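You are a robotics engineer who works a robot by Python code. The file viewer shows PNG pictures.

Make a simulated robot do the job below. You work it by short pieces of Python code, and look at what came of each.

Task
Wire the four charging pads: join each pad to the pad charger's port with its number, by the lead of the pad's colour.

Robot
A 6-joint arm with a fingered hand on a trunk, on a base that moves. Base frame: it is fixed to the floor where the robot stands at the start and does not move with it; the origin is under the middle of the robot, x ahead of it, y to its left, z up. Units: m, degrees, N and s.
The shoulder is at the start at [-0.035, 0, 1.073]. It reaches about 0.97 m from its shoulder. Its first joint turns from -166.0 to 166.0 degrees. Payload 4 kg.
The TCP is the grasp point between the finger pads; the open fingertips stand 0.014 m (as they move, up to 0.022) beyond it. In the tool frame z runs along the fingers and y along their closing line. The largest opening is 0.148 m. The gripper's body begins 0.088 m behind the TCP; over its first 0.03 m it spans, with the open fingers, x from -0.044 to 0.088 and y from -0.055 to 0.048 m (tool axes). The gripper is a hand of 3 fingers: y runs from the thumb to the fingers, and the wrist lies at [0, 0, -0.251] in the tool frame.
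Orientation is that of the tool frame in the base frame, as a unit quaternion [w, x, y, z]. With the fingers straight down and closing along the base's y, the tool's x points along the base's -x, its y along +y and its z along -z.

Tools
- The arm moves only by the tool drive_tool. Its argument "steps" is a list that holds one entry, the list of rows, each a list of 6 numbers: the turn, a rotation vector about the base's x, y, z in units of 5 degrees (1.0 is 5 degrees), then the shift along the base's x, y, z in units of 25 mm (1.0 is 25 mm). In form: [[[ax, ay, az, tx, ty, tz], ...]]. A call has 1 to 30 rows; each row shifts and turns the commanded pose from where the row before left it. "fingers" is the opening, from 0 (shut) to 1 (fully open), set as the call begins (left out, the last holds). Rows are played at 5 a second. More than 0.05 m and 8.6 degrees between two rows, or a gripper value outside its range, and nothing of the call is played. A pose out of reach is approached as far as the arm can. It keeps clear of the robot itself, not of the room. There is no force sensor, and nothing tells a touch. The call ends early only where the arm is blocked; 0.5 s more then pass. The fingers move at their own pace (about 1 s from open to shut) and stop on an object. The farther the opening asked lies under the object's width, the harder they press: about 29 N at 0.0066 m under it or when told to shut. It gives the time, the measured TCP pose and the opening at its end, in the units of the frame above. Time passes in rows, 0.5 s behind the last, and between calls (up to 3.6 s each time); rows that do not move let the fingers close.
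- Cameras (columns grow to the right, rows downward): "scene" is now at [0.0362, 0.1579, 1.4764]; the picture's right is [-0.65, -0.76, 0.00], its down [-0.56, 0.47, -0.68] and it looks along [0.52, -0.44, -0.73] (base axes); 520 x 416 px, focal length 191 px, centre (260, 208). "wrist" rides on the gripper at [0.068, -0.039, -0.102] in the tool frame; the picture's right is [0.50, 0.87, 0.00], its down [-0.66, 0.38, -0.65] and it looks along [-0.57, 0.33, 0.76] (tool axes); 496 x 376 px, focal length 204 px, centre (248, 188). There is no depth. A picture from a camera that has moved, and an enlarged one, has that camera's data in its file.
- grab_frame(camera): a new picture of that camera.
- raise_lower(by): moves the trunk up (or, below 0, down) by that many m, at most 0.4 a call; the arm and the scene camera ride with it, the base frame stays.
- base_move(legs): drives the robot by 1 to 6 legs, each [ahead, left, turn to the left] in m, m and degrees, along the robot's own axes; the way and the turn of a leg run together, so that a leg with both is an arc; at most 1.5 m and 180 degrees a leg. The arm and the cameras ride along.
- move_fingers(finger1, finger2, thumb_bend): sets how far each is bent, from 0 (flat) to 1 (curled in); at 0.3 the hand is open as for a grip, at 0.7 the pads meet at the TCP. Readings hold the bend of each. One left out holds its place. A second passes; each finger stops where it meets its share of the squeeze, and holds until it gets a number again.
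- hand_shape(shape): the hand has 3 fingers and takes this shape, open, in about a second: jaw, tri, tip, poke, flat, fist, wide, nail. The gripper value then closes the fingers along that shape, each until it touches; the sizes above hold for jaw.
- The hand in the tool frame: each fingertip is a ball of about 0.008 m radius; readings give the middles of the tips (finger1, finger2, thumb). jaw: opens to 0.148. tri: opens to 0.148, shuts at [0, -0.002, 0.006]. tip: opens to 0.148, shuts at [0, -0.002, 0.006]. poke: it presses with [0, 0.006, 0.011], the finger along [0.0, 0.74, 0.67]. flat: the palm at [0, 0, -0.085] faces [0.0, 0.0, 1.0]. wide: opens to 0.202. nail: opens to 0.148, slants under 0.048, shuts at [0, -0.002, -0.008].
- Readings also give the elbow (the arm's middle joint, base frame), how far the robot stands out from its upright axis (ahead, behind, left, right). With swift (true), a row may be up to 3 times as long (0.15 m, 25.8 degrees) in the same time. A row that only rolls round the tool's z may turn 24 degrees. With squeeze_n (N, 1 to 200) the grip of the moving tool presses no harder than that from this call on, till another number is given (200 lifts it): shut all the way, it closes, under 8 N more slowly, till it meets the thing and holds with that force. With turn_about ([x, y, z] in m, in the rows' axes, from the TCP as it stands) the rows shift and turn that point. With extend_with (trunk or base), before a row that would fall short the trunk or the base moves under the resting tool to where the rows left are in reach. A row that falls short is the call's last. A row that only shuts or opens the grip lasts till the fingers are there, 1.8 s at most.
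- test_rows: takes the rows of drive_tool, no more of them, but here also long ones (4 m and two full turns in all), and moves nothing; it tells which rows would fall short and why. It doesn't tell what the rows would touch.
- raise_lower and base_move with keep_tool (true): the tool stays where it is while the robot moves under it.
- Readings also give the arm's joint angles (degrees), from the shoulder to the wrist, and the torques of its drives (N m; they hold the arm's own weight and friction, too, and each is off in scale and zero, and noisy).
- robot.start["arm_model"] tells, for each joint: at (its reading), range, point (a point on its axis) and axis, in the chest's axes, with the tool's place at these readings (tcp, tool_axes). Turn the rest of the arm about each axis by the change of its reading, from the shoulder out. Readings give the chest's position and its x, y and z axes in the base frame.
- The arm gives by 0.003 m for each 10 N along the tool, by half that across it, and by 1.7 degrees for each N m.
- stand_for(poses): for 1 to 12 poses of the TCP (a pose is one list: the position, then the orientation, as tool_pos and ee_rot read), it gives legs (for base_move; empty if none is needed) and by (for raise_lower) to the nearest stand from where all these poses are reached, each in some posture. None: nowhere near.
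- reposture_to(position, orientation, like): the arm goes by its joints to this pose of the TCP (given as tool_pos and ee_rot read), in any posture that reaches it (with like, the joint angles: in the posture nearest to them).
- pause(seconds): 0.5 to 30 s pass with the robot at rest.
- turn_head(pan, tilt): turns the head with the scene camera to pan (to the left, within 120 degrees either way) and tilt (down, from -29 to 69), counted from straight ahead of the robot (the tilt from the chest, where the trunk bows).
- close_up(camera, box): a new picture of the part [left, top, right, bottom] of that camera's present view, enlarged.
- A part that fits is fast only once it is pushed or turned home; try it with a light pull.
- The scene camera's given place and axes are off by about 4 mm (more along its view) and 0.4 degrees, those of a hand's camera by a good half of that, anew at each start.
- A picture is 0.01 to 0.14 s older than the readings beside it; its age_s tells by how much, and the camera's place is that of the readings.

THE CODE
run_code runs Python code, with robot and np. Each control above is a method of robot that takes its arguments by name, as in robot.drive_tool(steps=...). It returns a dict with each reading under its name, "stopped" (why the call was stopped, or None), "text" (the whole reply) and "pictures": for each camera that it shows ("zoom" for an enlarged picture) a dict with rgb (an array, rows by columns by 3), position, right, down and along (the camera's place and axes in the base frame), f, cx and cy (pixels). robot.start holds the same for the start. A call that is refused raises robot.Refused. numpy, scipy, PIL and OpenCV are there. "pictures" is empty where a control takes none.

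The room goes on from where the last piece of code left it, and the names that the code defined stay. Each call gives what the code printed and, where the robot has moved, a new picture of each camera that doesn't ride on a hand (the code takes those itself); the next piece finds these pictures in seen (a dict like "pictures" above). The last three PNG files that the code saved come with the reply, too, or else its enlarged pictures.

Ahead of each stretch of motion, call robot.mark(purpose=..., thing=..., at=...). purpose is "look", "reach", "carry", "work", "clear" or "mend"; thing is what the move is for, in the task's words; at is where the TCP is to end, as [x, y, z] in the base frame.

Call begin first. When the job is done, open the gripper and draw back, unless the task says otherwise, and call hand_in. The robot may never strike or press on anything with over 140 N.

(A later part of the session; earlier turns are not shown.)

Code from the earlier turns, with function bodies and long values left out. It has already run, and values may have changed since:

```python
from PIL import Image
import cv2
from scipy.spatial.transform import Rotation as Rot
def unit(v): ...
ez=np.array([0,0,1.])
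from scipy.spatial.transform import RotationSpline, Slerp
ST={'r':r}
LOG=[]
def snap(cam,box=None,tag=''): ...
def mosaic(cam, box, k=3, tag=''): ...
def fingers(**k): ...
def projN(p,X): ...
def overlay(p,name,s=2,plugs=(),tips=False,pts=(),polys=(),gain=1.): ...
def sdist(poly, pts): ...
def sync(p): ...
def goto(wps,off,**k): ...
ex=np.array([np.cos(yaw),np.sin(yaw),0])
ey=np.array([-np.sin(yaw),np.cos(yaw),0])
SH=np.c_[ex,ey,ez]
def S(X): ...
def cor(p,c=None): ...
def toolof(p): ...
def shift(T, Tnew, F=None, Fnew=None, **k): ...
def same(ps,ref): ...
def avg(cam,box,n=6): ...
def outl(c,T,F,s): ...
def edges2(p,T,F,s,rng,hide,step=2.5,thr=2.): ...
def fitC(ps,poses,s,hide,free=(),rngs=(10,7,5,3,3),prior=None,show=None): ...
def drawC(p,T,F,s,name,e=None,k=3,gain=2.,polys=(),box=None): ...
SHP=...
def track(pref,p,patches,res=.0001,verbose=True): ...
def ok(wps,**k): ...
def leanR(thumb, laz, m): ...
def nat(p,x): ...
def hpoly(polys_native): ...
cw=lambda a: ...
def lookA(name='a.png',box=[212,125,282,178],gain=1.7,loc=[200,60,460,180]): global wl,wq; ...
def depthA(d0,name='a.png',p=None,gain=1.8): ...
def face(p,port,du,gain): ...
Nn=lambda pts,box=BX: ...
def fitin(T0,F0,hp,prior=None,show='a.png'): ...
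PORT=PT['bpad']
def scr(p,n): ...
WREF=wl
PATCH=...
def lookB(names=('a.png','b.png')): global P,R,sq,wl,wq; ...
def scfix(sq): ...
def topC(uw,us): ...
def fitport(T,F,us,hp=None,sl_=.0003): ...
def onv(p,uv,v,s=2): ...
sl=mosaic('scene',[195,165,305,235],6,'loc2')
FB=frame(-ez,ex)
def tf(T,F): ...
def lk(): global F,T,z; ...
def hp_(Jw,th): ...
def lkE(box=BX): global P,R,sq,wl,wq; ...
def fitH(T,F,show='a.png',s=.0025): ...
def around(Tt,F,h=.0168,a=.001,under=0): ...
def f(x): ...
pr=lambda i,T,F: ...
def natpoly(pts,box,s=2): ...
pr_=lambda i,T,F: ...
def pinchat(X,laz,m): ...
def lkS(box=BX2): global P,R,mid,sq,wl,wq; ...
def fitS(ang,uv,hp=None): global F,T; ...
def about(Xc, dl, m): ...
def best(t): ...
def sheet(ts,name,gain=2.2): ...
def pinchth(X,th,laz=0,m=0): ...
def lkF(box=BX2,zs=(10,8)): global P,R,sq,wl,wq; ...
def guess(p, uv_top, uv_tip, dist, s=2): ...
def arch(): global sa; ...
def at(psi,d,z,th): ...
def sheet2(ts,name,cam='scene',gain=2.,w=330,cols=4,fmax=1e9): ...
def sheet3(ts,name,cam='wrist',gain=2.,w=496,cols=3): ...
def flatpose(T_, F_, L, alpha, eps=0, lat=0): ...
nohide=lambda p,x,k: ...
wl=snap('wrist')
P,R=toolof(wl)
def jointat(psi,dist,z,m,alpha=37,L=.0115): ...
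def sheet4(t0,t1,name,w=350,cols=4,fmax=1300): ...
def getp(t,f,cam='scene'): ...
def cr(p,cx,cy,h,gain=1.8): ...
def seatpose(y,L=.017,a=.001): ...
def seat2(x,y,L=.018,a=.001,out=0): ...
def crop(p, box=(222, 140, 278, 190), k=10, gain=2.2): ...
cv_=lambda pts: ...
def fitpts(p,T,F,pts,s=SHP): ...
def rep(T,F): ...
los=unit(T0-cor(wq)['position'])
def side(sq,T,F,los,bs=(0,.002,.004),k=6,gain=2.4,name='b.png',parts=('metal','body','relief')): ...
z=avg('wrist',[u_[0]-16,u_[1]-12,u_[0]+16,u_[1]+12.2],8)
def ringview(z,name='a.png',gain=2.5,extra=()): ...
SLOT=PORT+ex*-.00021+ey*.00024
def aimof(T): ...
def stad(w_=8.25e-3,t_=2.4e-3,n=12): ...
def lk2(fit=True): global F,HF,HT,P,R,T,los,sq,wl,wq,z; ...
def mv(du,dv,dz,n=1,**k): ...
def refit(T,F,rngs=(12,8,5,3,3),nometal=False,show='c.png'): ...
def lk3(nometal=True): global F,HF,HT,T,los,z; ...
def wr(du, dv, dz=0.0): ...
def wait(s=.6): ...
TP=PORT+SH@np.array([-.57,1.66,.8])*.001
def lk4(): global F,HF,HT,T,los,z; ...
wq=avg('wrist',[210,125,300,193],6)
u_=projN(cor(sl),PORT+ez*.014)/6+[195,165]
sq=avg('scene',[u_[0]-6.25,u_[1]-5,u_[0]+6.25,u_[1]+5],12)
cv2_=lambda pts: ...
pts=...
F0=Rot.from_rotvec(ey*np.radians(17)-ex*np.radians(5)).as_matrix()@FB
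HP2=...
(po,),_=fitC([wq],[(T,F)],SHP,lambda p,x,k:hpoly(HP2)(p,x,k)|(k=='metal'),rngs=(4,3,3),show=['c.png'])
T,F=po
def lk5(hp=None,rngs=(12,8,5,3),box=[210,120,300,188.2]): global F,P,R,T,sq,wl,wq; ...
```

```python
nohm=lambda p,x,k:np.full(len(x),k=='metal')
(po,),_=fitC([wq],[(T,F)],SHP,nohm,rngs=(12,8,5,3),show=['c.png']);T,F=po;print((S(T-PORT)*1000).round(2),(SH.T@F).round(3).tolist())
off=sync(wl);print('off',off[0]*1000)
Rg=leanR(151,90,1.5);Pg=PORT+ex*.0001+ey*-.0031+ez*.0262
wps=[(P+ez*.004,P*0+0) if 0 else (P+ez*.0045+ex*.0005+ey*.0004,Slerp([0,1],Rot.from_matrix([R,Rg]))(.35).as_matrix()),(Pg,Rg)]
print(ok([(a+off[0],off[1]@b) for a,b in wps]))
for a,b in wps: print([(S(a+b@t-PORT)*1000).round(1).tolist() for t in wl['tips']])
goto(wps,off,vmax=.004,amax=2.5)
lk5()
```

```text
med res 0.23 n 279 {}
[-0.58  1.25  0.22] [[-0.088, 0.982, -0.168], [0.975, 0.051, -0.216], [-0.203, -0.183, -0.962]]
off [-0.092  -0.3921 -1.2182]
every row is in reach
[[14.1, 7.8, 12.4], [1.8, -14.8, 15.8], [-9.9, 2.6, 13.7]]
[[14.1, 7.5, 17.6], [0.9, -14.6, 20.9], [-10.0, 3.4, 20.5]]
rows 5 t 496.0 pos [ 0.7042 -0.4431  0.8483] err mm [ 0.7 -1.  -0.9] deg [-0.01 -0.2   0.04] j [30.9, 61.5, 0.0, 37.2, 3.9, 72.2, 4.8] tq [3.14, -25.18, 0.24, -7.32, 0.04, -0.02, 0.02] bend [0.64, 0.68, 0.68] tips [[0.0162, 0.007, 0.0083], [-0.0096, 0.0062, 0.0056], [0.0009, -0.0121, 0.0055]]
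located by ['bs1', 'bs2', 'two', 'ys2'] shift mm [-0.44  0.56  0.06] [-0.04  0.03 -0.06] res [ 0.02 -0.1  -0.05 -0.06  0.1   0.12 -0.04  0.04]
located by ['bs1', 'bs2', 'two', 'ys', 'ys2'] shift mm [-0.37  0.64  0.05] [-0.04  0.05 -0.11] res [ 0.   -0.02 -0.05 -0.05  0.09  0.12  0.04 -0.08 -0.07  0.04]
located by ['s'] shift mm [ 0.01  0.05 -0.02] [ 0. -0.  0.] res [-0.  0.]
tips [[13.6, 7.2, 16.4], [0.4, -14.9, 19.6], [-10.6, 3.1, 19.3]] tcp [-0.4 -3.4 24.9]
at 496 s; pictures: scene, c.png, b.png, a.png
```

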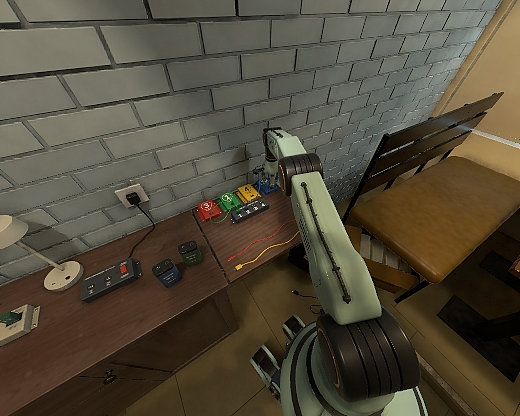

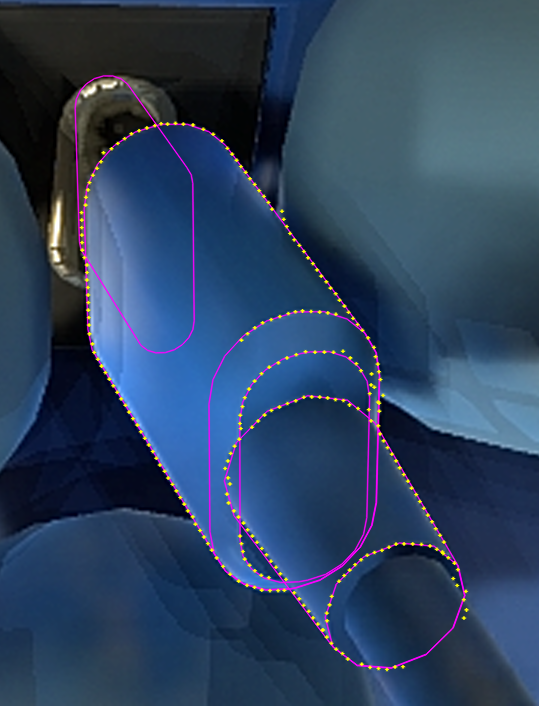

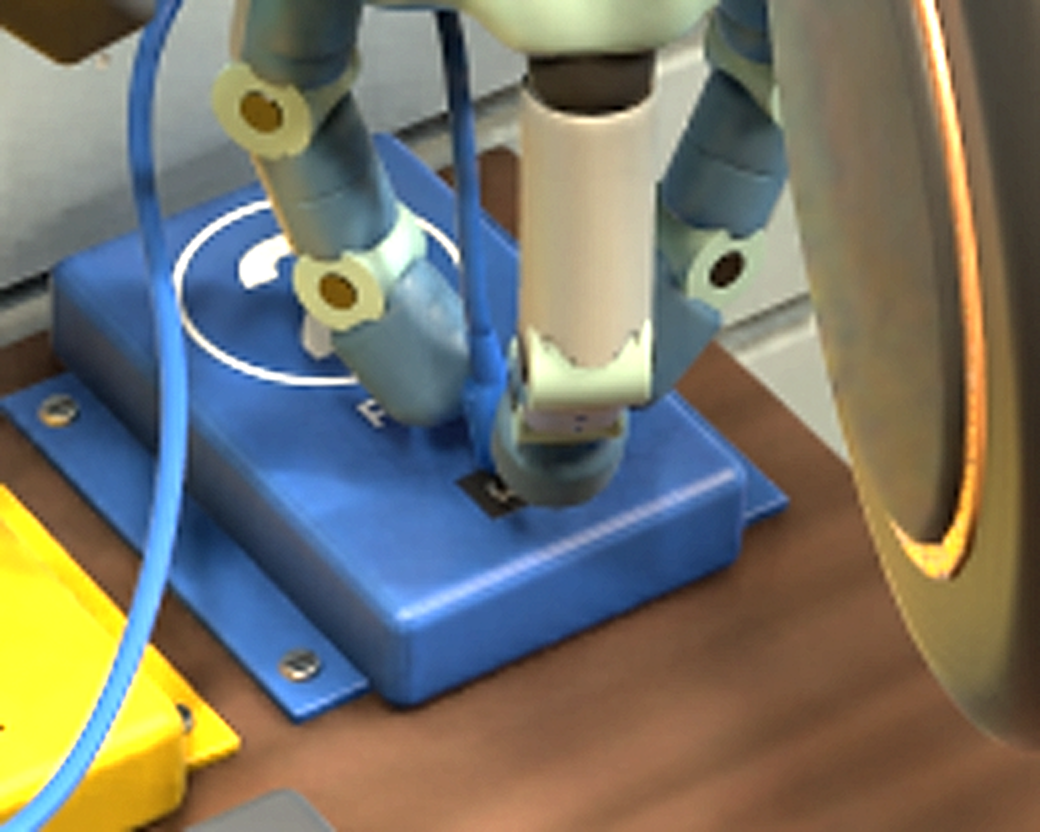

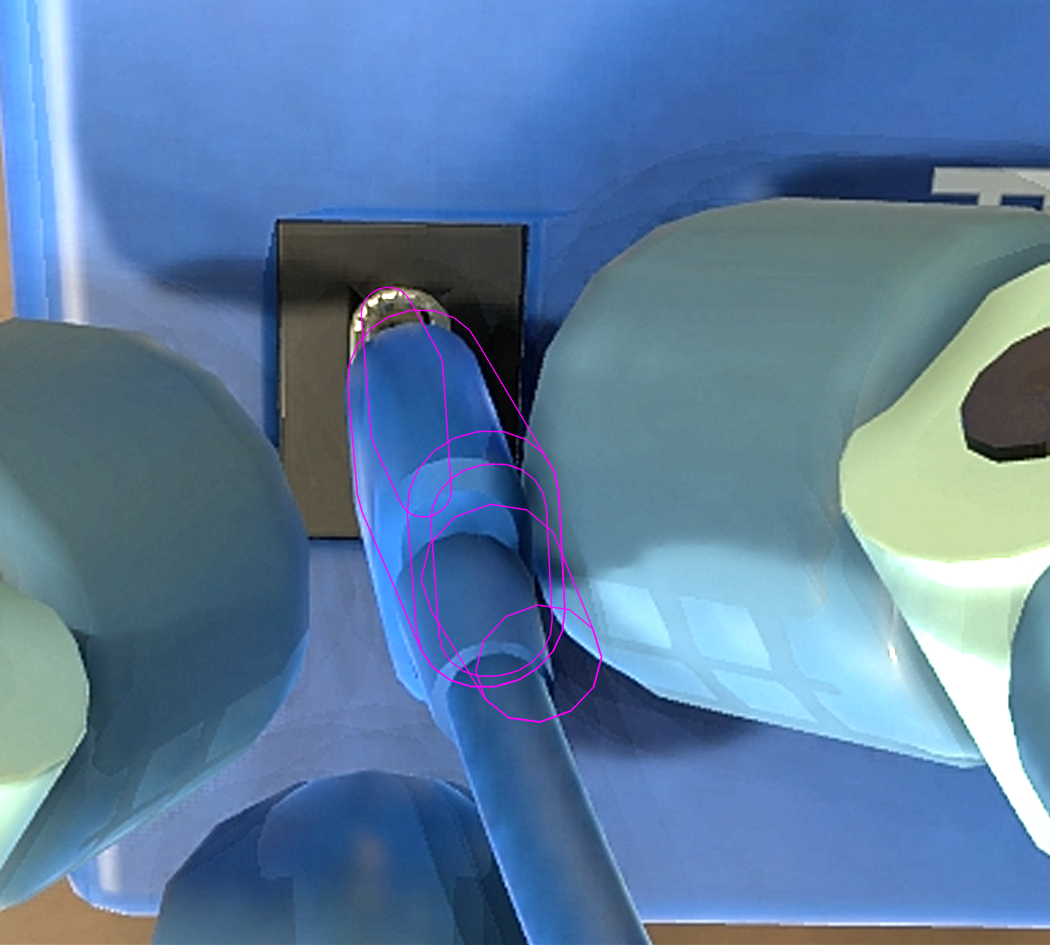

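```python
def fitfree(T,F,hp=(),tilts=((0,0),(-4,0),(0,-4),(-4,-4),(4,0),(0,4)),show='c.png',rngs=(10,6,4,3),dzs=(0,)):
    hid=(lambda p,x,k:hpoly(hp)(p,x,k)|(k=='metal')) if len(hp) else nohm
    res=[]
    for dz in dzs:
      for a,b in tilts:
        Q=Rot.from_rotvec((ey*a-ex*b)*np.pi/180).as_matrix()
        import io,contextlib
        with contextlib.redirect_stdout(io.StringIO()):
            (po,),_=fitC([wq],[(T+ez*dz*.001,Q@F)],SHP,hid,rngs=rngs)
        E=edges2(wq,*po,SHP,3,hid);H=outl(cor(wq),*po,SHP);res.append((sum((np.abs(sdist(H[k],E[k]))<.7).sum() for k in H if len(E[k])),po,E))
    b=max(res,key=lambda x:x[0]);T,F=b[1];drawC(wq,T,F,SHP,show,b[2])
    print('scores',[int(r_[0]) for r_ in res],'raw',(S(T-PORT)*1000).round(2),'top leans u,v',np.degrees(-S(F[:,2])[:2]).round(1),'yaw',np.degrees(Rot.from_matrix(F@FB.T).as_rotvec()[2]).round(1));rep(T,F);return T,F
T,F=fitfree(T,F)
```

```text
scores [82, 92, 191, 195, 76, 76] raw [-0.17  1.15  0.53] top leans u,v [ 6.1 10.7] yaw 4.9
tip cam,thin,down [ 5.15  0.32 24.28] tilt to cam, to f1 [-9.2 -6.3] roll -4.3 tips [[1.8, 12.1, -18.1], [-19.2, -2.9, -15.7], [-0.5, -12.4, -17.6]]
at 496 s; pictures: c.png
```

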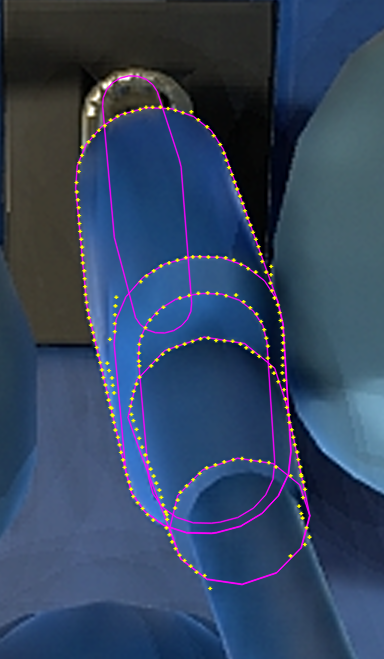

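```python
fingers(finger1=0.70,finger2=0.70,thumb_bend=0.70)
lk5()
```

```text
None t 497.3 pos [0.7038, -0.4436, 0.8472] bend [0.69, 0.7, 0.69] tips [[0.0078, 0.0062, 0.0074], [-0.0075, 0.0048, 0.0054], [0.0007, -0.0097, 0.0058]]
located by ['bs2', 'port', 'two', 'ys2'] shift mm [-0.72  1.11  0.9 ] [-0.01  0.09  0.14] res [-0.05 -0.11  0.1   0.04  0.01  0.1  -0.04 -0.01]
located by ['bs2', 'port', 'two', 'ys', 'ys2'] shift mm [-0.53  1.42  1.01] [-0.05  0.15  0.01] res [-0.07 -0.09  0.12  0.12  0.07  0.11  0.04 -0.13 -0.12  0.02]
located by ['s', 's', 's'] shift mm [ 0.34  0.13 -0.58] [-0.01 -0.01 -0.02] res [-0.02  0.05  0.12 -0.04 -0.1  -0.01]
tips [[9.2, 0.5, 18.2], [0.6, -12.2, 20.5], [-8.1, 2.0, 19.8]] tcp [ 0.1 -3.2 25.7]
at 497 s; pictures: scene, b.png, a.png
```

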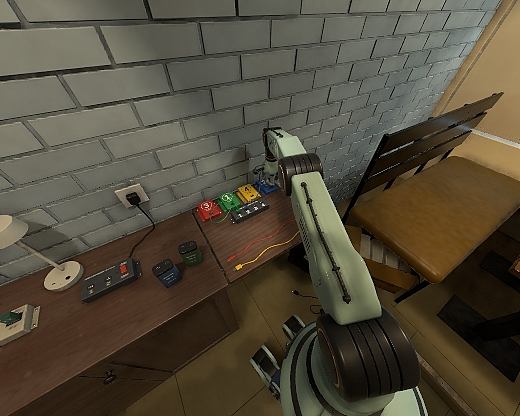

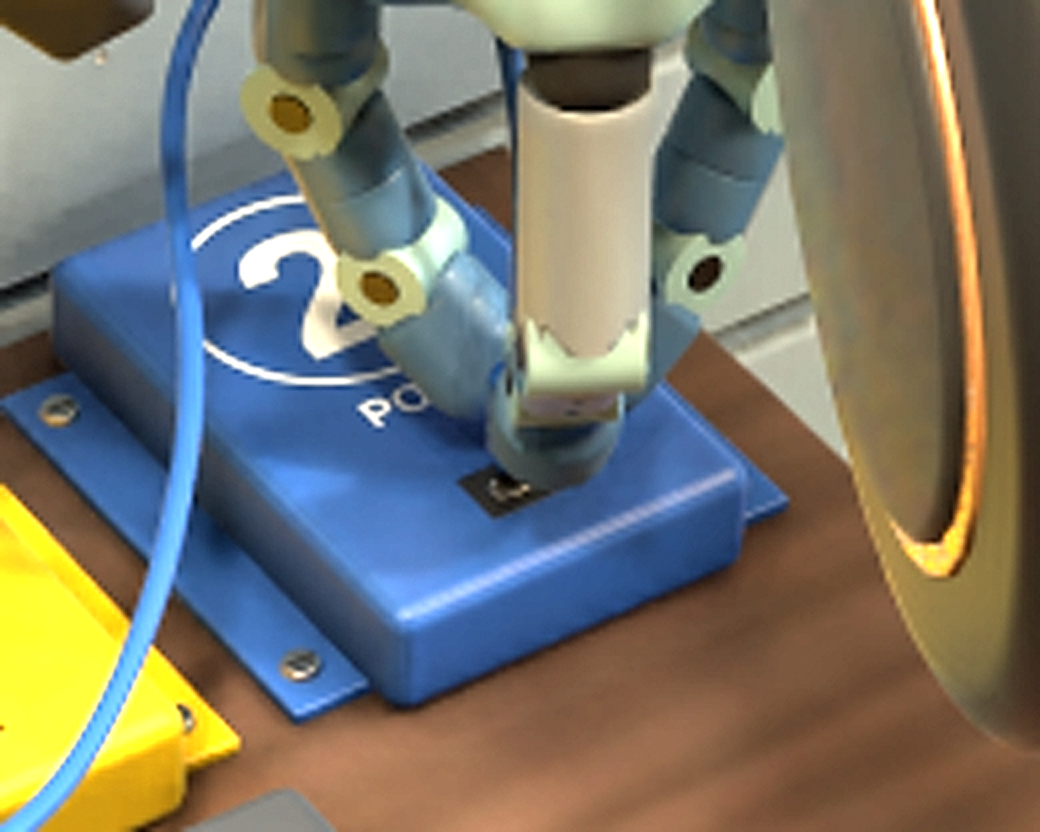

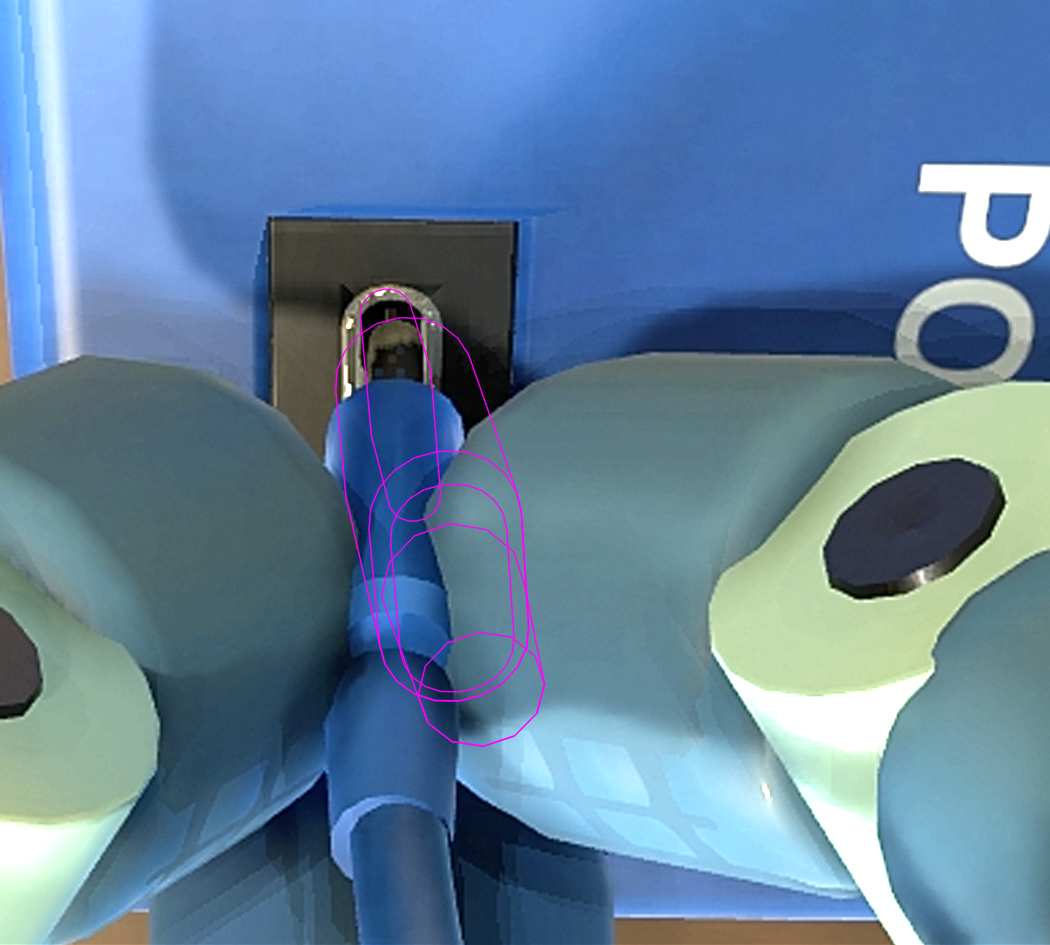

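```python
cv3_=lambda pts:np.array(pts)/15+[220,125]
HPOLY=[cv3_([(-300,380),(85,350),(200,368),(285,410),(335,465),(362,540),(356,620),(352,690),(322,725),(322,790),(-300,1100)]),
       cv3_([(1300,340),(660,345),(535,378),(462,428),(420,505),(432,575),(446,660),(462,720),(462,790),(1300,1000)]),
       cv3_([(345,850),(365,815),(410,808),(460,830),(480,1200),(350,1200)])]
pts={'metal':cv3_([(395,322),(367,345),(425,345)]),'body':cv3_([(328,440),(345,402),(395,379),(440,392),(462,425)]),'rear1':cv3_([(360,583),(395,574),(435,583)]),'rear2':cv3_([(358,625),(397,614),(440,625)]),
'relief':cv3_([(398,647),(365,660),(327,740),(331,835),(455,740),(454,820)]),'top':cv3_([(331,835),(352,803),(395,794),(440,808),(345,872)])}
T,F=fitpts(wq,PORT+SH@[-.0003,.0013,.002],FB,pts)
T,F=fitfree(T,F,HPOLY,tilts=((0,0),),rngs=(4,3,3))
def ring():
    global z
    u_=nat(wl,projN(cor(wl),PORT));z=avg('wrist',[u_[0]-16,u_[1]-12,u_[0]+16,u_[1]+12.2],8);same([z],wl)
    ringview(z,'b.png',extra=[([SLOT+FB@x for x in stad(8.9e-3,3.16e-3)],(0,255,255))])
ring()
```

```text
rms 0.89
scores [102] raw [-0.28  0.64  1.64] top leans u,v [0.7 1.2] yaw -6.7
tip cam,thin,down [ 4.4  -0.22 23.99] tilt to cam, to f1 [ 0.2 -0.6] roll 7.9 tips [[0.6, 9.3, -16.7], [-13.1, 2.2, -18.6], [-0.0, -8.1, -18.1]]
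at 497 s; pictures: c.png, b.png
```

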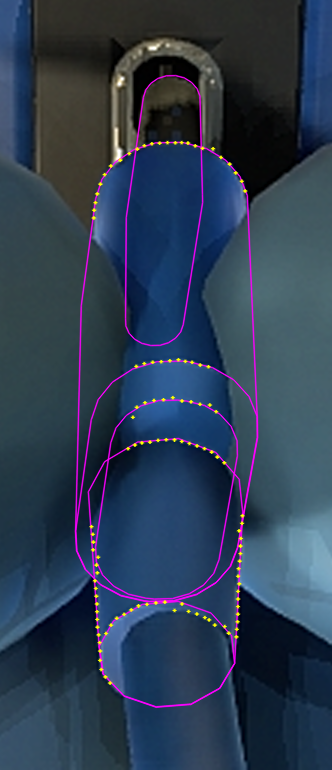

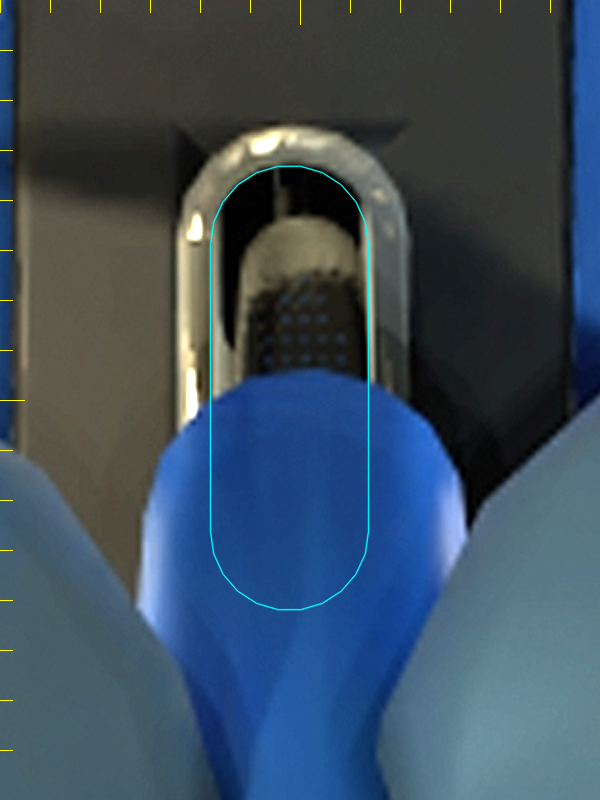

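```python
print(ST['r']['joint torques'])
(po,),_=fitC([wq],[(T,F)],SHP,hpoly(HPOLY),rngs=(4,3,3),show=['c.png']);T,F=po;rep(T,F);print((S(T-PORT)*1000).round(2),(SH.T@F).round(3).tolist())
HT=R.T@(T-P);HF=R.T@F
Fn=Rot.from_rotvec(ez*np.radians(-.7)).as_matrix()@FB
shift(T,T+(ex*0+ey*.75+ez*1.5)*.001,F,Fn,squeeze_n=200)
def lk6(metal=True):
    global T,F,HT,HF,los
    T0,F0=lookB()
    T,F=refit(T0,F0,rngs=(6,4,3),nometal=not metal);rep(T,F)
    a,los=aimof(T);print('raw',(S(T-PORT)*1000).round(2),'aim',(S(a-SLOT)*1000).round(2),(SH.T@F).round(3).tolist())
    u_=nat(wl,projN(cor(wl),PORT));z=avg('wrist',[u_[0]-16,u_[1]-12,u_[0]+16,u_[1]+12.2],8);same([z],wl)
    ringview(z,extra=[([SLOT+FB@x for x in stad(8.9e-3,3.16e-3)],(0,255,255))])
    HT=R.T@(T-P);HF=R.T@F
lk6()
```

```text
[3.24, -26.01, 0.52, -7.72, -0.09, 0.06, -0.02]
med res 0.25 n 145 {}
tip cam,thin,down [ 4.65 -0.28 23.51] tilt to cam, to f1 [-0.  -0.7] roll 9.2 tips [[0.5, 9.4, -16.2], [-13.3, 2.6, -18.1], [-0.5, -8.0, -17.6]]
[-0.34  0.9   2.12] [[0.14, 0.99, -0.014], [0.99, -0.14, -0.025], [-0.027, -0.01, -1.0]]
rows 2 t 498.4 pos [ 0.7044 -0.4439  0.8507] err mm [ 0.6 -1.9  0.1] deg [-0.08 -0.    0.13] j [31.4, 61.5, 0.0, 36.9, 5.6, 72.7, -3.6] tq [3.02, -25.32, 0.11, -7.32, 0.06, -0.14, 0.03] bend [0.69, 0.7, 0.7] tips [[0.0094, 0.0054, 0.0062], [-0.0075, 0.0048, 0.0054], [0.0007, -0.0097, 0.0058]]
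located by ['bs1', 'bs2', 'port', 'two', 'ys', 'ys2'] shift mm [0.23 0.03 1.68] [-0.07  0.14 -0.18] res [-0.    0.01 -0.1  -0.04  0.15  0.12  0.04  0.11  0.07 -0.21 -0.12  0.06]
located by ['bs1', 'bs2', 'port', 'two', 'ys', 'ys2'] shift mm [0.19 0.   1.66] [-0.07  0.13 -0.17] res [ 0.01 -0.02 -0.09 -0.04  0.11  0.14  0.07  0.07  0.05 -0.19 -0.11  0.07]
[('bs1', 0.98), ('bs2', 0.94), ('port', 0.78), ('two', 0.96), ('ys', 0.72), ('ys2', 0.94)]
tip-port if the grip is unchanged [-0.3816  1.245   4.6366] [[0.012, 1.0, -0.003], [1.0, -0.012, -0.005], [-0.005, -0.003, -1.0]]
med res 0.82 n 162 {}
med res 0.88 n 176 {}
med res 0.92 n 145 {}
score 66
tip cam,thin,down [ 3.04 -0.67 27.81] tilt to cam, to f1 [ 1.9 -1.5] roll 24.2 tips [[6.8, 7.4, -21.8], [-10.0, 5.0, -22.8], [-0.4, -8.5, -21.7]]
raw [-0.49 -0.42  0.34] aim [-0.25 -0.86  0.  ] [[0.27, 0.963, -0.021], [0.963, -0.269, 0.027], [0.021, -0.027, -0.999]]
at 499 s; pictures: scene, b.png, c.png, a.png
```

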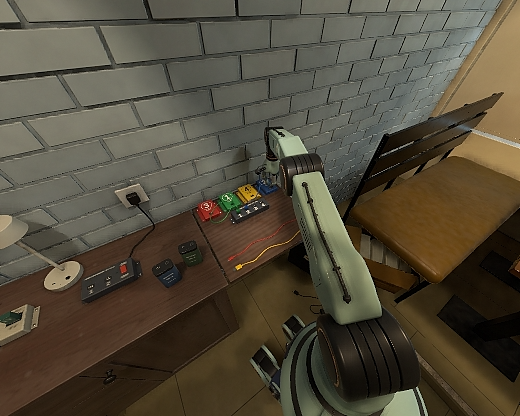

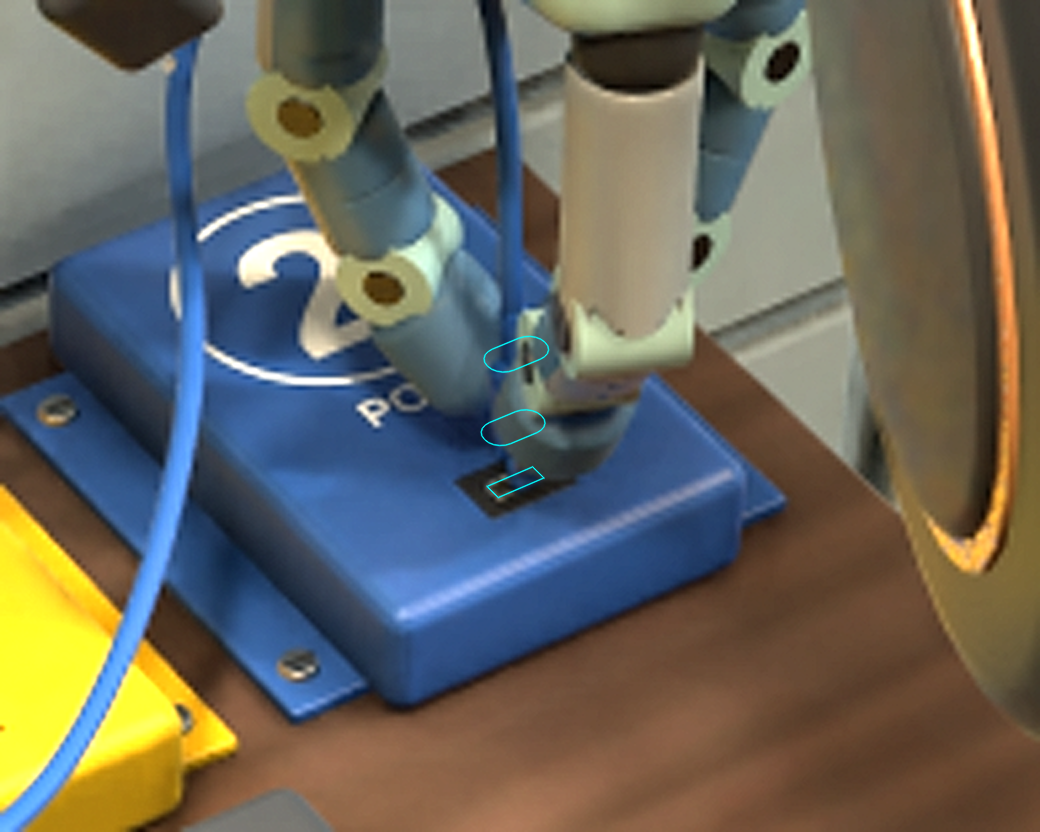

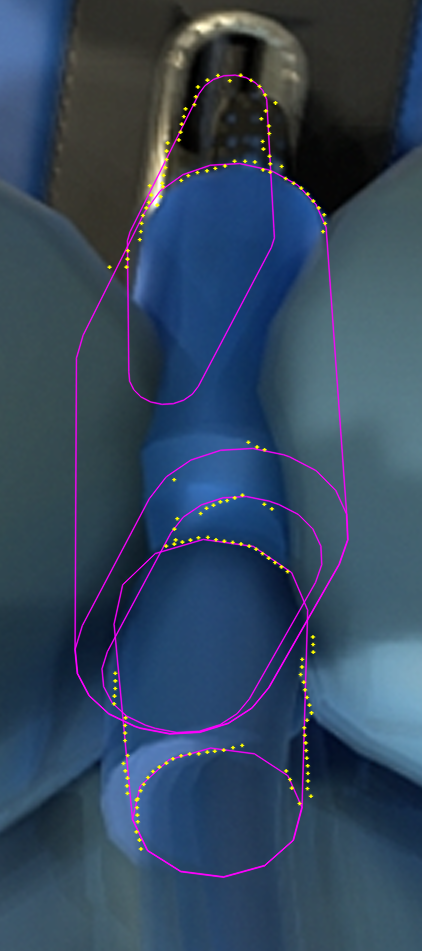

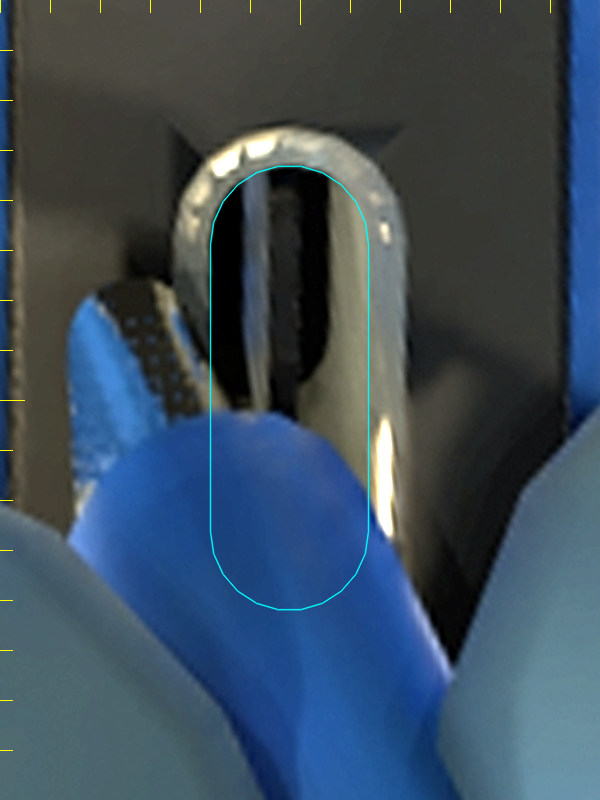

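```python
Told,Fold=P+R@np.array([0,0,0.]),None
T,F=PORT+SH@[-.0033,.0012,.0046],Rot.from_rotvec(ey*np.radians(10)).as_matrix()@FB
lk5()
a1=wq['rgb'].astype(float);q2=avg('wrist',[210,120,300,188.2],6);print('change',np.abs(q2['rgb']-a1).mean())
rr=robot.grab_frame(camera='wrist');print(rr['text'][:900])
```

```text
located by ['bs1', 'bs2', 'port', 'two', 'ys', 'ys2'] shift mm [0.3  0.06 1.72] [-0.07  0.15 -0.2 ] res [-0.01  0.03 -0.11 -0.03  0.17  0.12  0.04  0.1   0.07 -0.24 -0.12  0.06]
located by ['bs1', 'bs2', 'port', 'two', 'ys', 'ys2'] shift mm [0.25 0.05 1.73] [-0.07  0.14 -0.19] res [ 0.01  0.01 -0.09 -0.03  0.13  0.14  0.06  0.08  0.06 -0.22 -0.13  0.07]
located by ['s', 's'] shift mm [-0.08 -0.06 -0.02] [-0.01  0.01  0.03] res [ 0.03 -0.   -0.03  0.  ]
tips [[8.9, 3.5, 22.0], [2.2, -12.0, 22.8], [-8.3, 1.0, 22.3]] tcp [ 0.4 -3.2 28.1]
change 0.43307809997712193
taken
at 499 s; pictures: b.png, a.png
```

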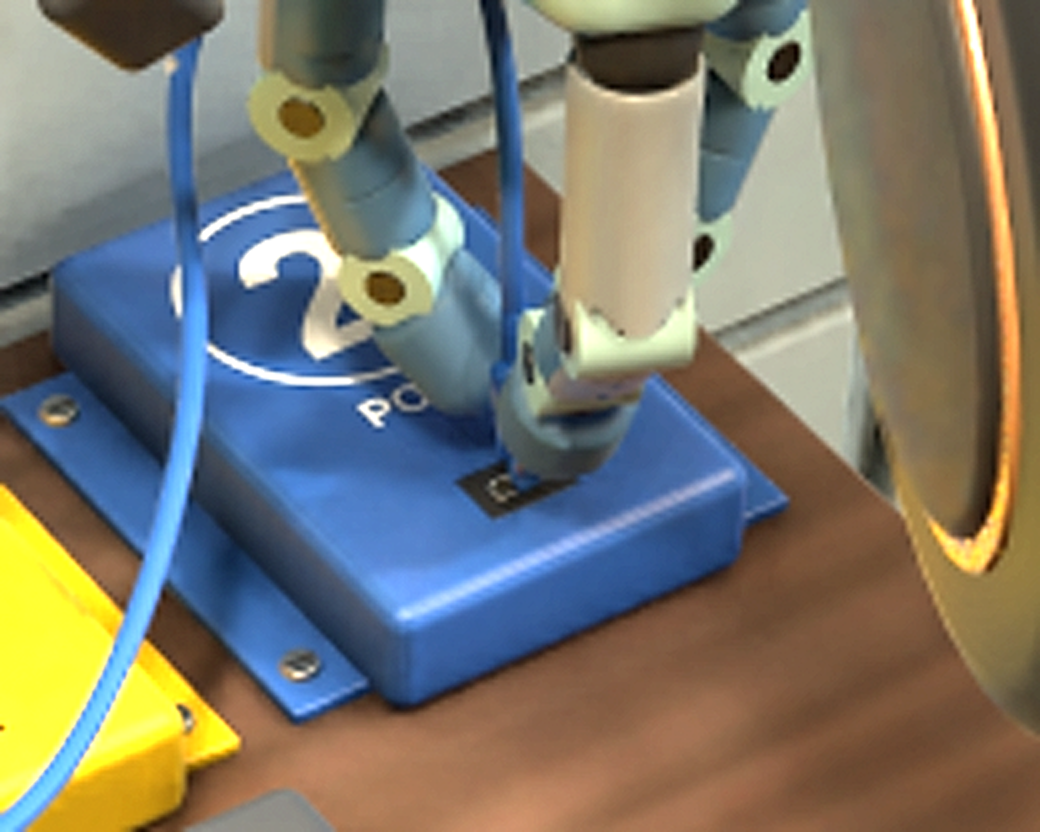

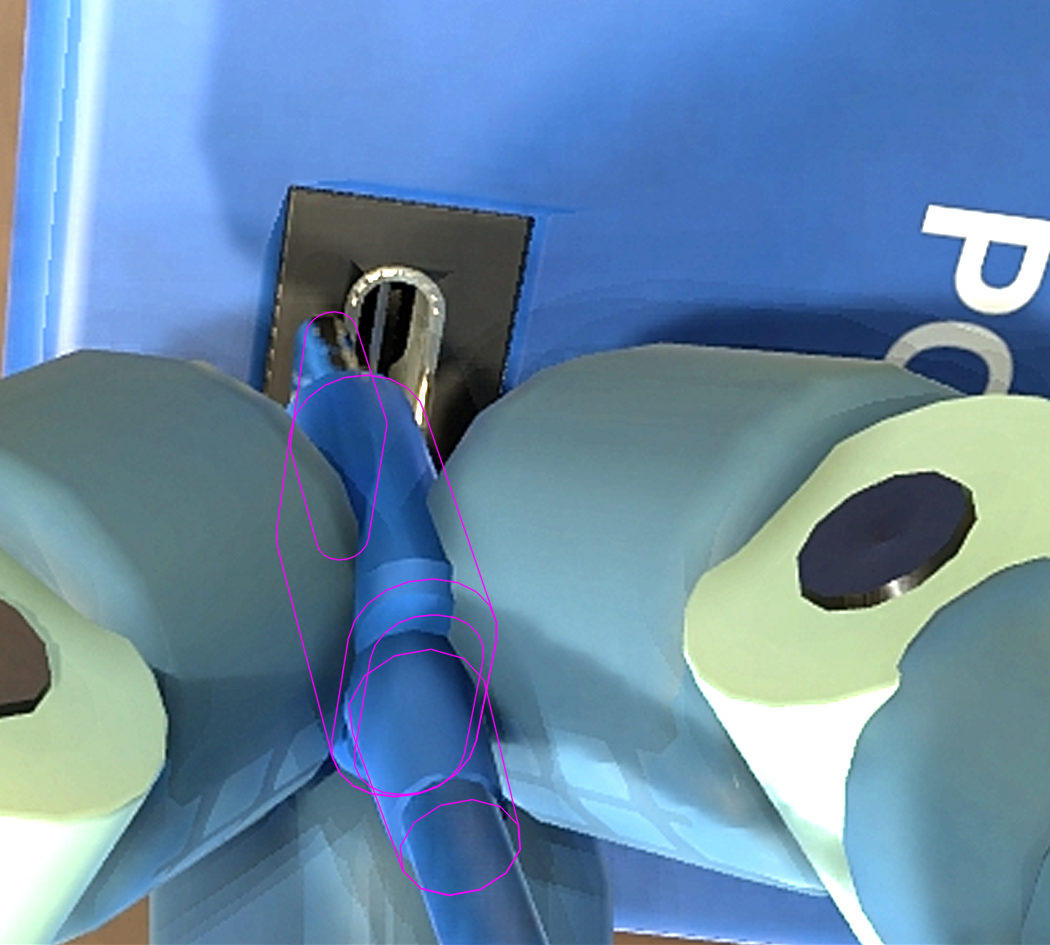

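```python
HPOLY=[cv3_([(-300,380),(85,345),(200,360),(285,400),(335,455),(364,520),(362,600),(356,680),(335,705),(328,770),(-300,1100)]),
       cv3_([(1300,340),(660,338),(535,370),(465,420),(422,490),(442,570),(446,640),(484,700),(506,790),(1300,1000)]),
       cv3_([(400,830),(412,795),(450,786),(500,800),(620,1200),(480,1200)])]
pts={'metal':cv3_([(325,316),(298,340),(293,395),(350,340)]),'body':cv3_([(292,405),(325,378),(365,372),(405,395),(432,470),(335,745)]),'rear1':cv3_([(365,578),(405,559),(445,563)]),'rear2':cv3_([(365,620),(410,595),(448,600)]),
'relief':cv3_([(420,630),(372,648),(347,700),(402,830),(478,700),(500,790)]),'top':cv3_([(400,810),(420,785),(455,774),(490,783)])}
T,F=fitpts(wq,T,F,pts)
(po,),_=fitC([wq],[(T,F)],SHP,hpoly(HPOLY),rngs=(4,3,3),show=['c.png']);T,F=po;rep(T,F);print((S(T-PORT)*1000).round(2),(SH.T@F).round(3).tolist())
side(sq,T,F,unit(T-cor(wq)['position']),bs=(0,.003),name='b.png')
```

```text
rms 1.0
med res 0.22 n 156 {}
tip cam,thin,down [ 4.41 -3.48 24.25] tilt to cam, to f1 [ -0.7 -10. ] roll 5.4 tips [[1.7, 9.4, -20.0], [-13.4, 1.8, -19.1], [0.1, -7.8, -17.4]]
[-3.48  0.56  3.85] [[-0.054, 0.985, -0.163], [0.998, 0.048, -0.04], [-0.032, -0.164, -0.986]]
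at 499 s; pictures: c.png, b.png
```

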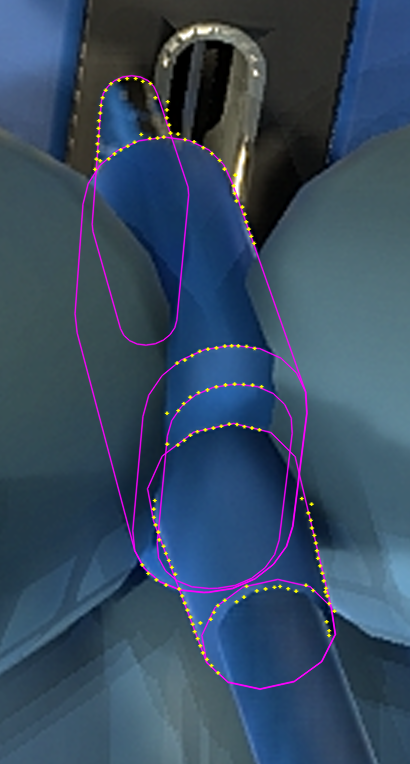

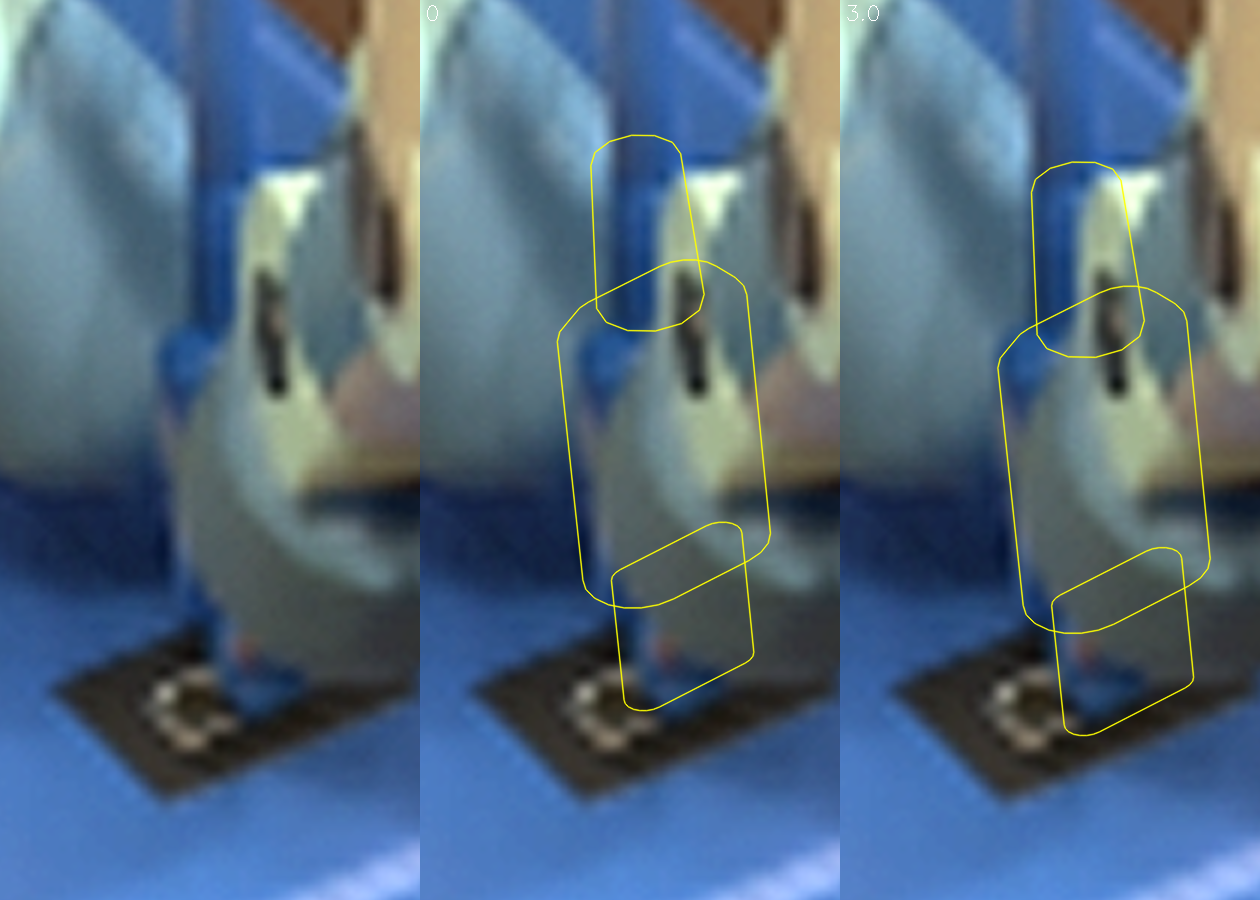

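```python
fingers(finger1=0.72,thumb_bend=0.718)
lk5();print(np.linalg.norm(wl['tips'][:,:2],axis=1)*1000)
```

```text
None t 500.0 pos [0.7049, -0.4439, 0.8507] bend [0.66, 0.69, 0.72] tips [[0.0107, 0.0099, 0.0067], [-0.0078, 0.0063, 0.0051], [-0.0006, -0.0043, 0.0042]]
located by ['bs1', 'port', 'two', 'ys', 'ys2'] shift mm [0.23 0.12 1.8 ] [-0.1   0.14 -0.19] res [-0.02  0.02  0.16  0.08  0.06  0.11  0.06 -0.24 -0.21  0.06]
located by ['bs1', 'port', 'two', 'ys', 'ys2'] shift mm [0.2  0.05 1.78] [-0.07  0.13 -0.21] res [ 0.01  0.03  0.13  0.15  0.02  0.05  0.07 -0.25 -0.18  0.06]
located by ['s', 's', 's'] shift mm [ 0.21  0.31 -0.44] [-0.01 -0.01 -0.03] res [-0.05  0.06  0.12 -0.01 -0.08 -0.05]
tips [[13.5, 3.1, 21.6], [3.4, -12.8, 23.1], [-3.8, -2.2, 24.0]] tcp [ 0.3 -3.2 28.2]
[14.5774 10.0265  4.3417]
at 500 s; pictures: scene, b.png, a.png
```

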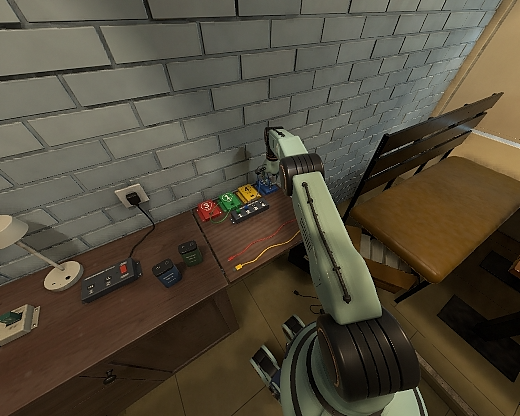

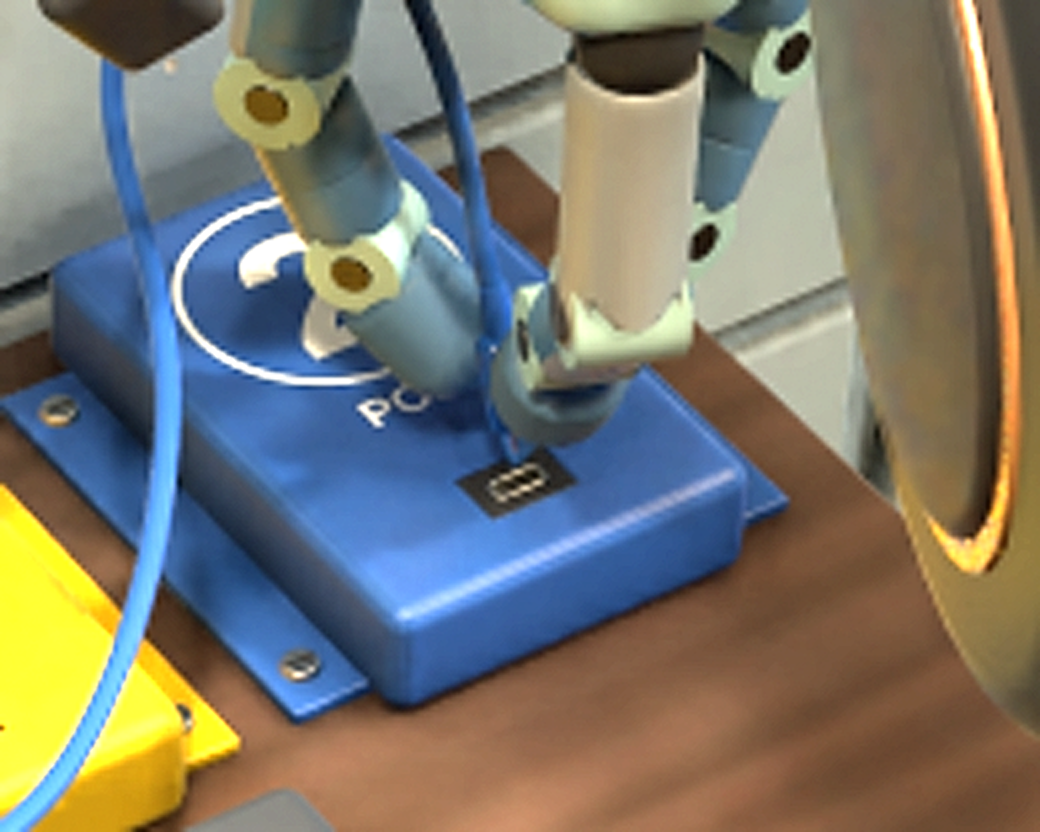

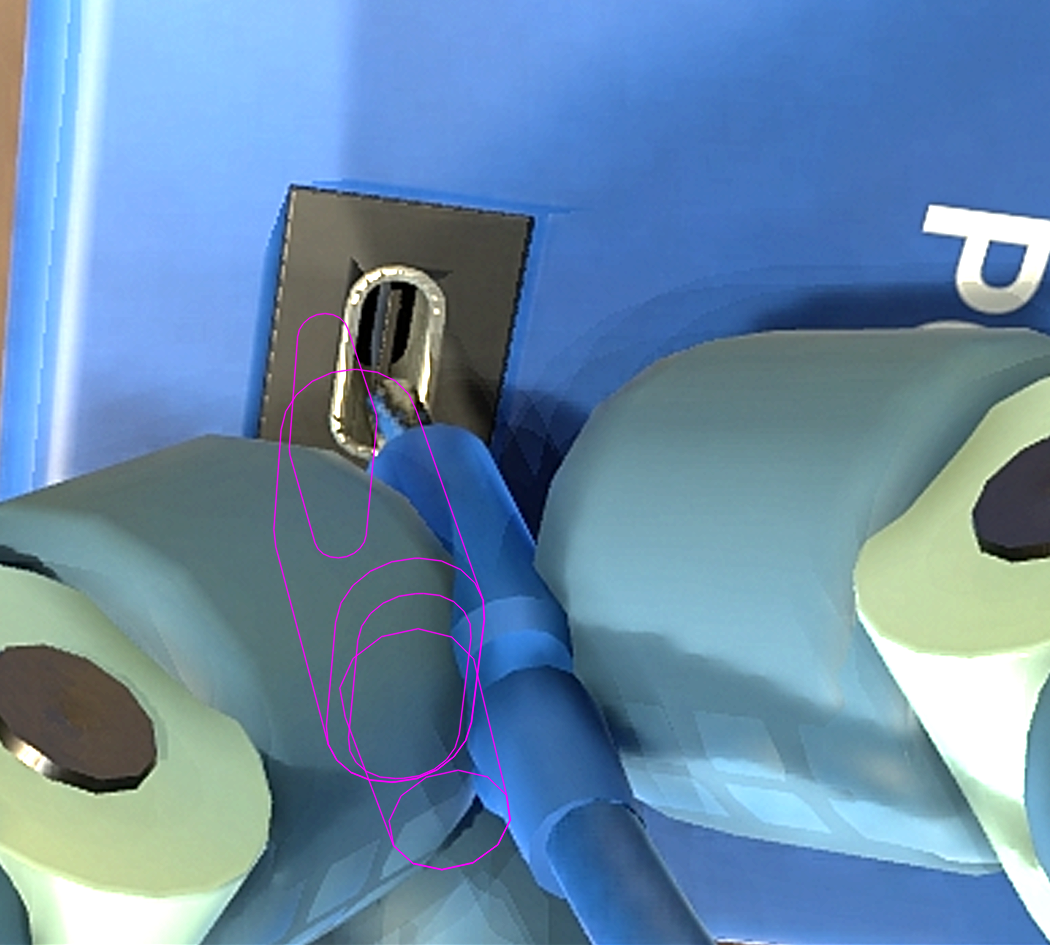

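```python
HPOLY=[cv3_([(-300,560),(210,430),(325,445),(400,485),(452,545),(462,595),(450,620),(455,680),(466,700),(470,790),(-300,1100)]),
       cv3_([(1300,320),(790,322),(660,355),(590,405),(545,480),(528,565),(560,615),(580,660),(610,720),(640,800),(1300,1000)]),
       cv3_([(545,860),(555,822),(595,806),(640,812),(860,1200),(730,1200)])]
pts={'metal':cv3_([(392,379),(371,400),(370,450),(425,410)]),'body':cv3_([(372,462),(400,432),(440,424),(480,440),(505,490),(535,550),(478,785)]),'rear1':cv3_([(462,615),(505,597),(550,603)]),'rear2':cv3_([(475,655),(520,631),(560,640)]),
'relief':cv3_([(535,665),(490,680),(472,720),(535,870),(590,700),(632,805)]),'top':cv3_([(533,845),(555,812),(595,799),(630,806),(550,892)])}
T0=T+SH@[.004,-.002,.002];F0=Rot.from_rotvec(ey*np.radians(7)).as_matrix()@F
T,F=fitpts(wq,T0,F0,pts)
(po,),_=fitC([wq],[(T,F)],SHP,hpoly(HPOLY),rngs=(4,3,3),show=['c.png']);T,F=po;rep(T,F);print((S(T-PORT)*1000).round(2),(SH.T@F).round(3).tolist())
side(sq,T,F,unit(T-cor(wq)['position']),bs=(0,.003),name='b.png')
```

```text
rms 1.22
med res 0.24 n 177 {}
tip cam,thin,down [ 2.19  0.69 22.54] tilt to cam, to f1 [ -4.1 -12. ] roll -14.3 tips [[-1.5, 9.5, -18.4], [-12.3, -5.9, -16.3], [0.3, -8.6, -16.9]]
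[ 0.91 -1.01  5.65] [[-0.387, 0.903, -0.186], [0.922, 0.374, -0.105], [-0.025, -0.212, -0.977]]
at 500 s; pictures: c.png, b.png
```

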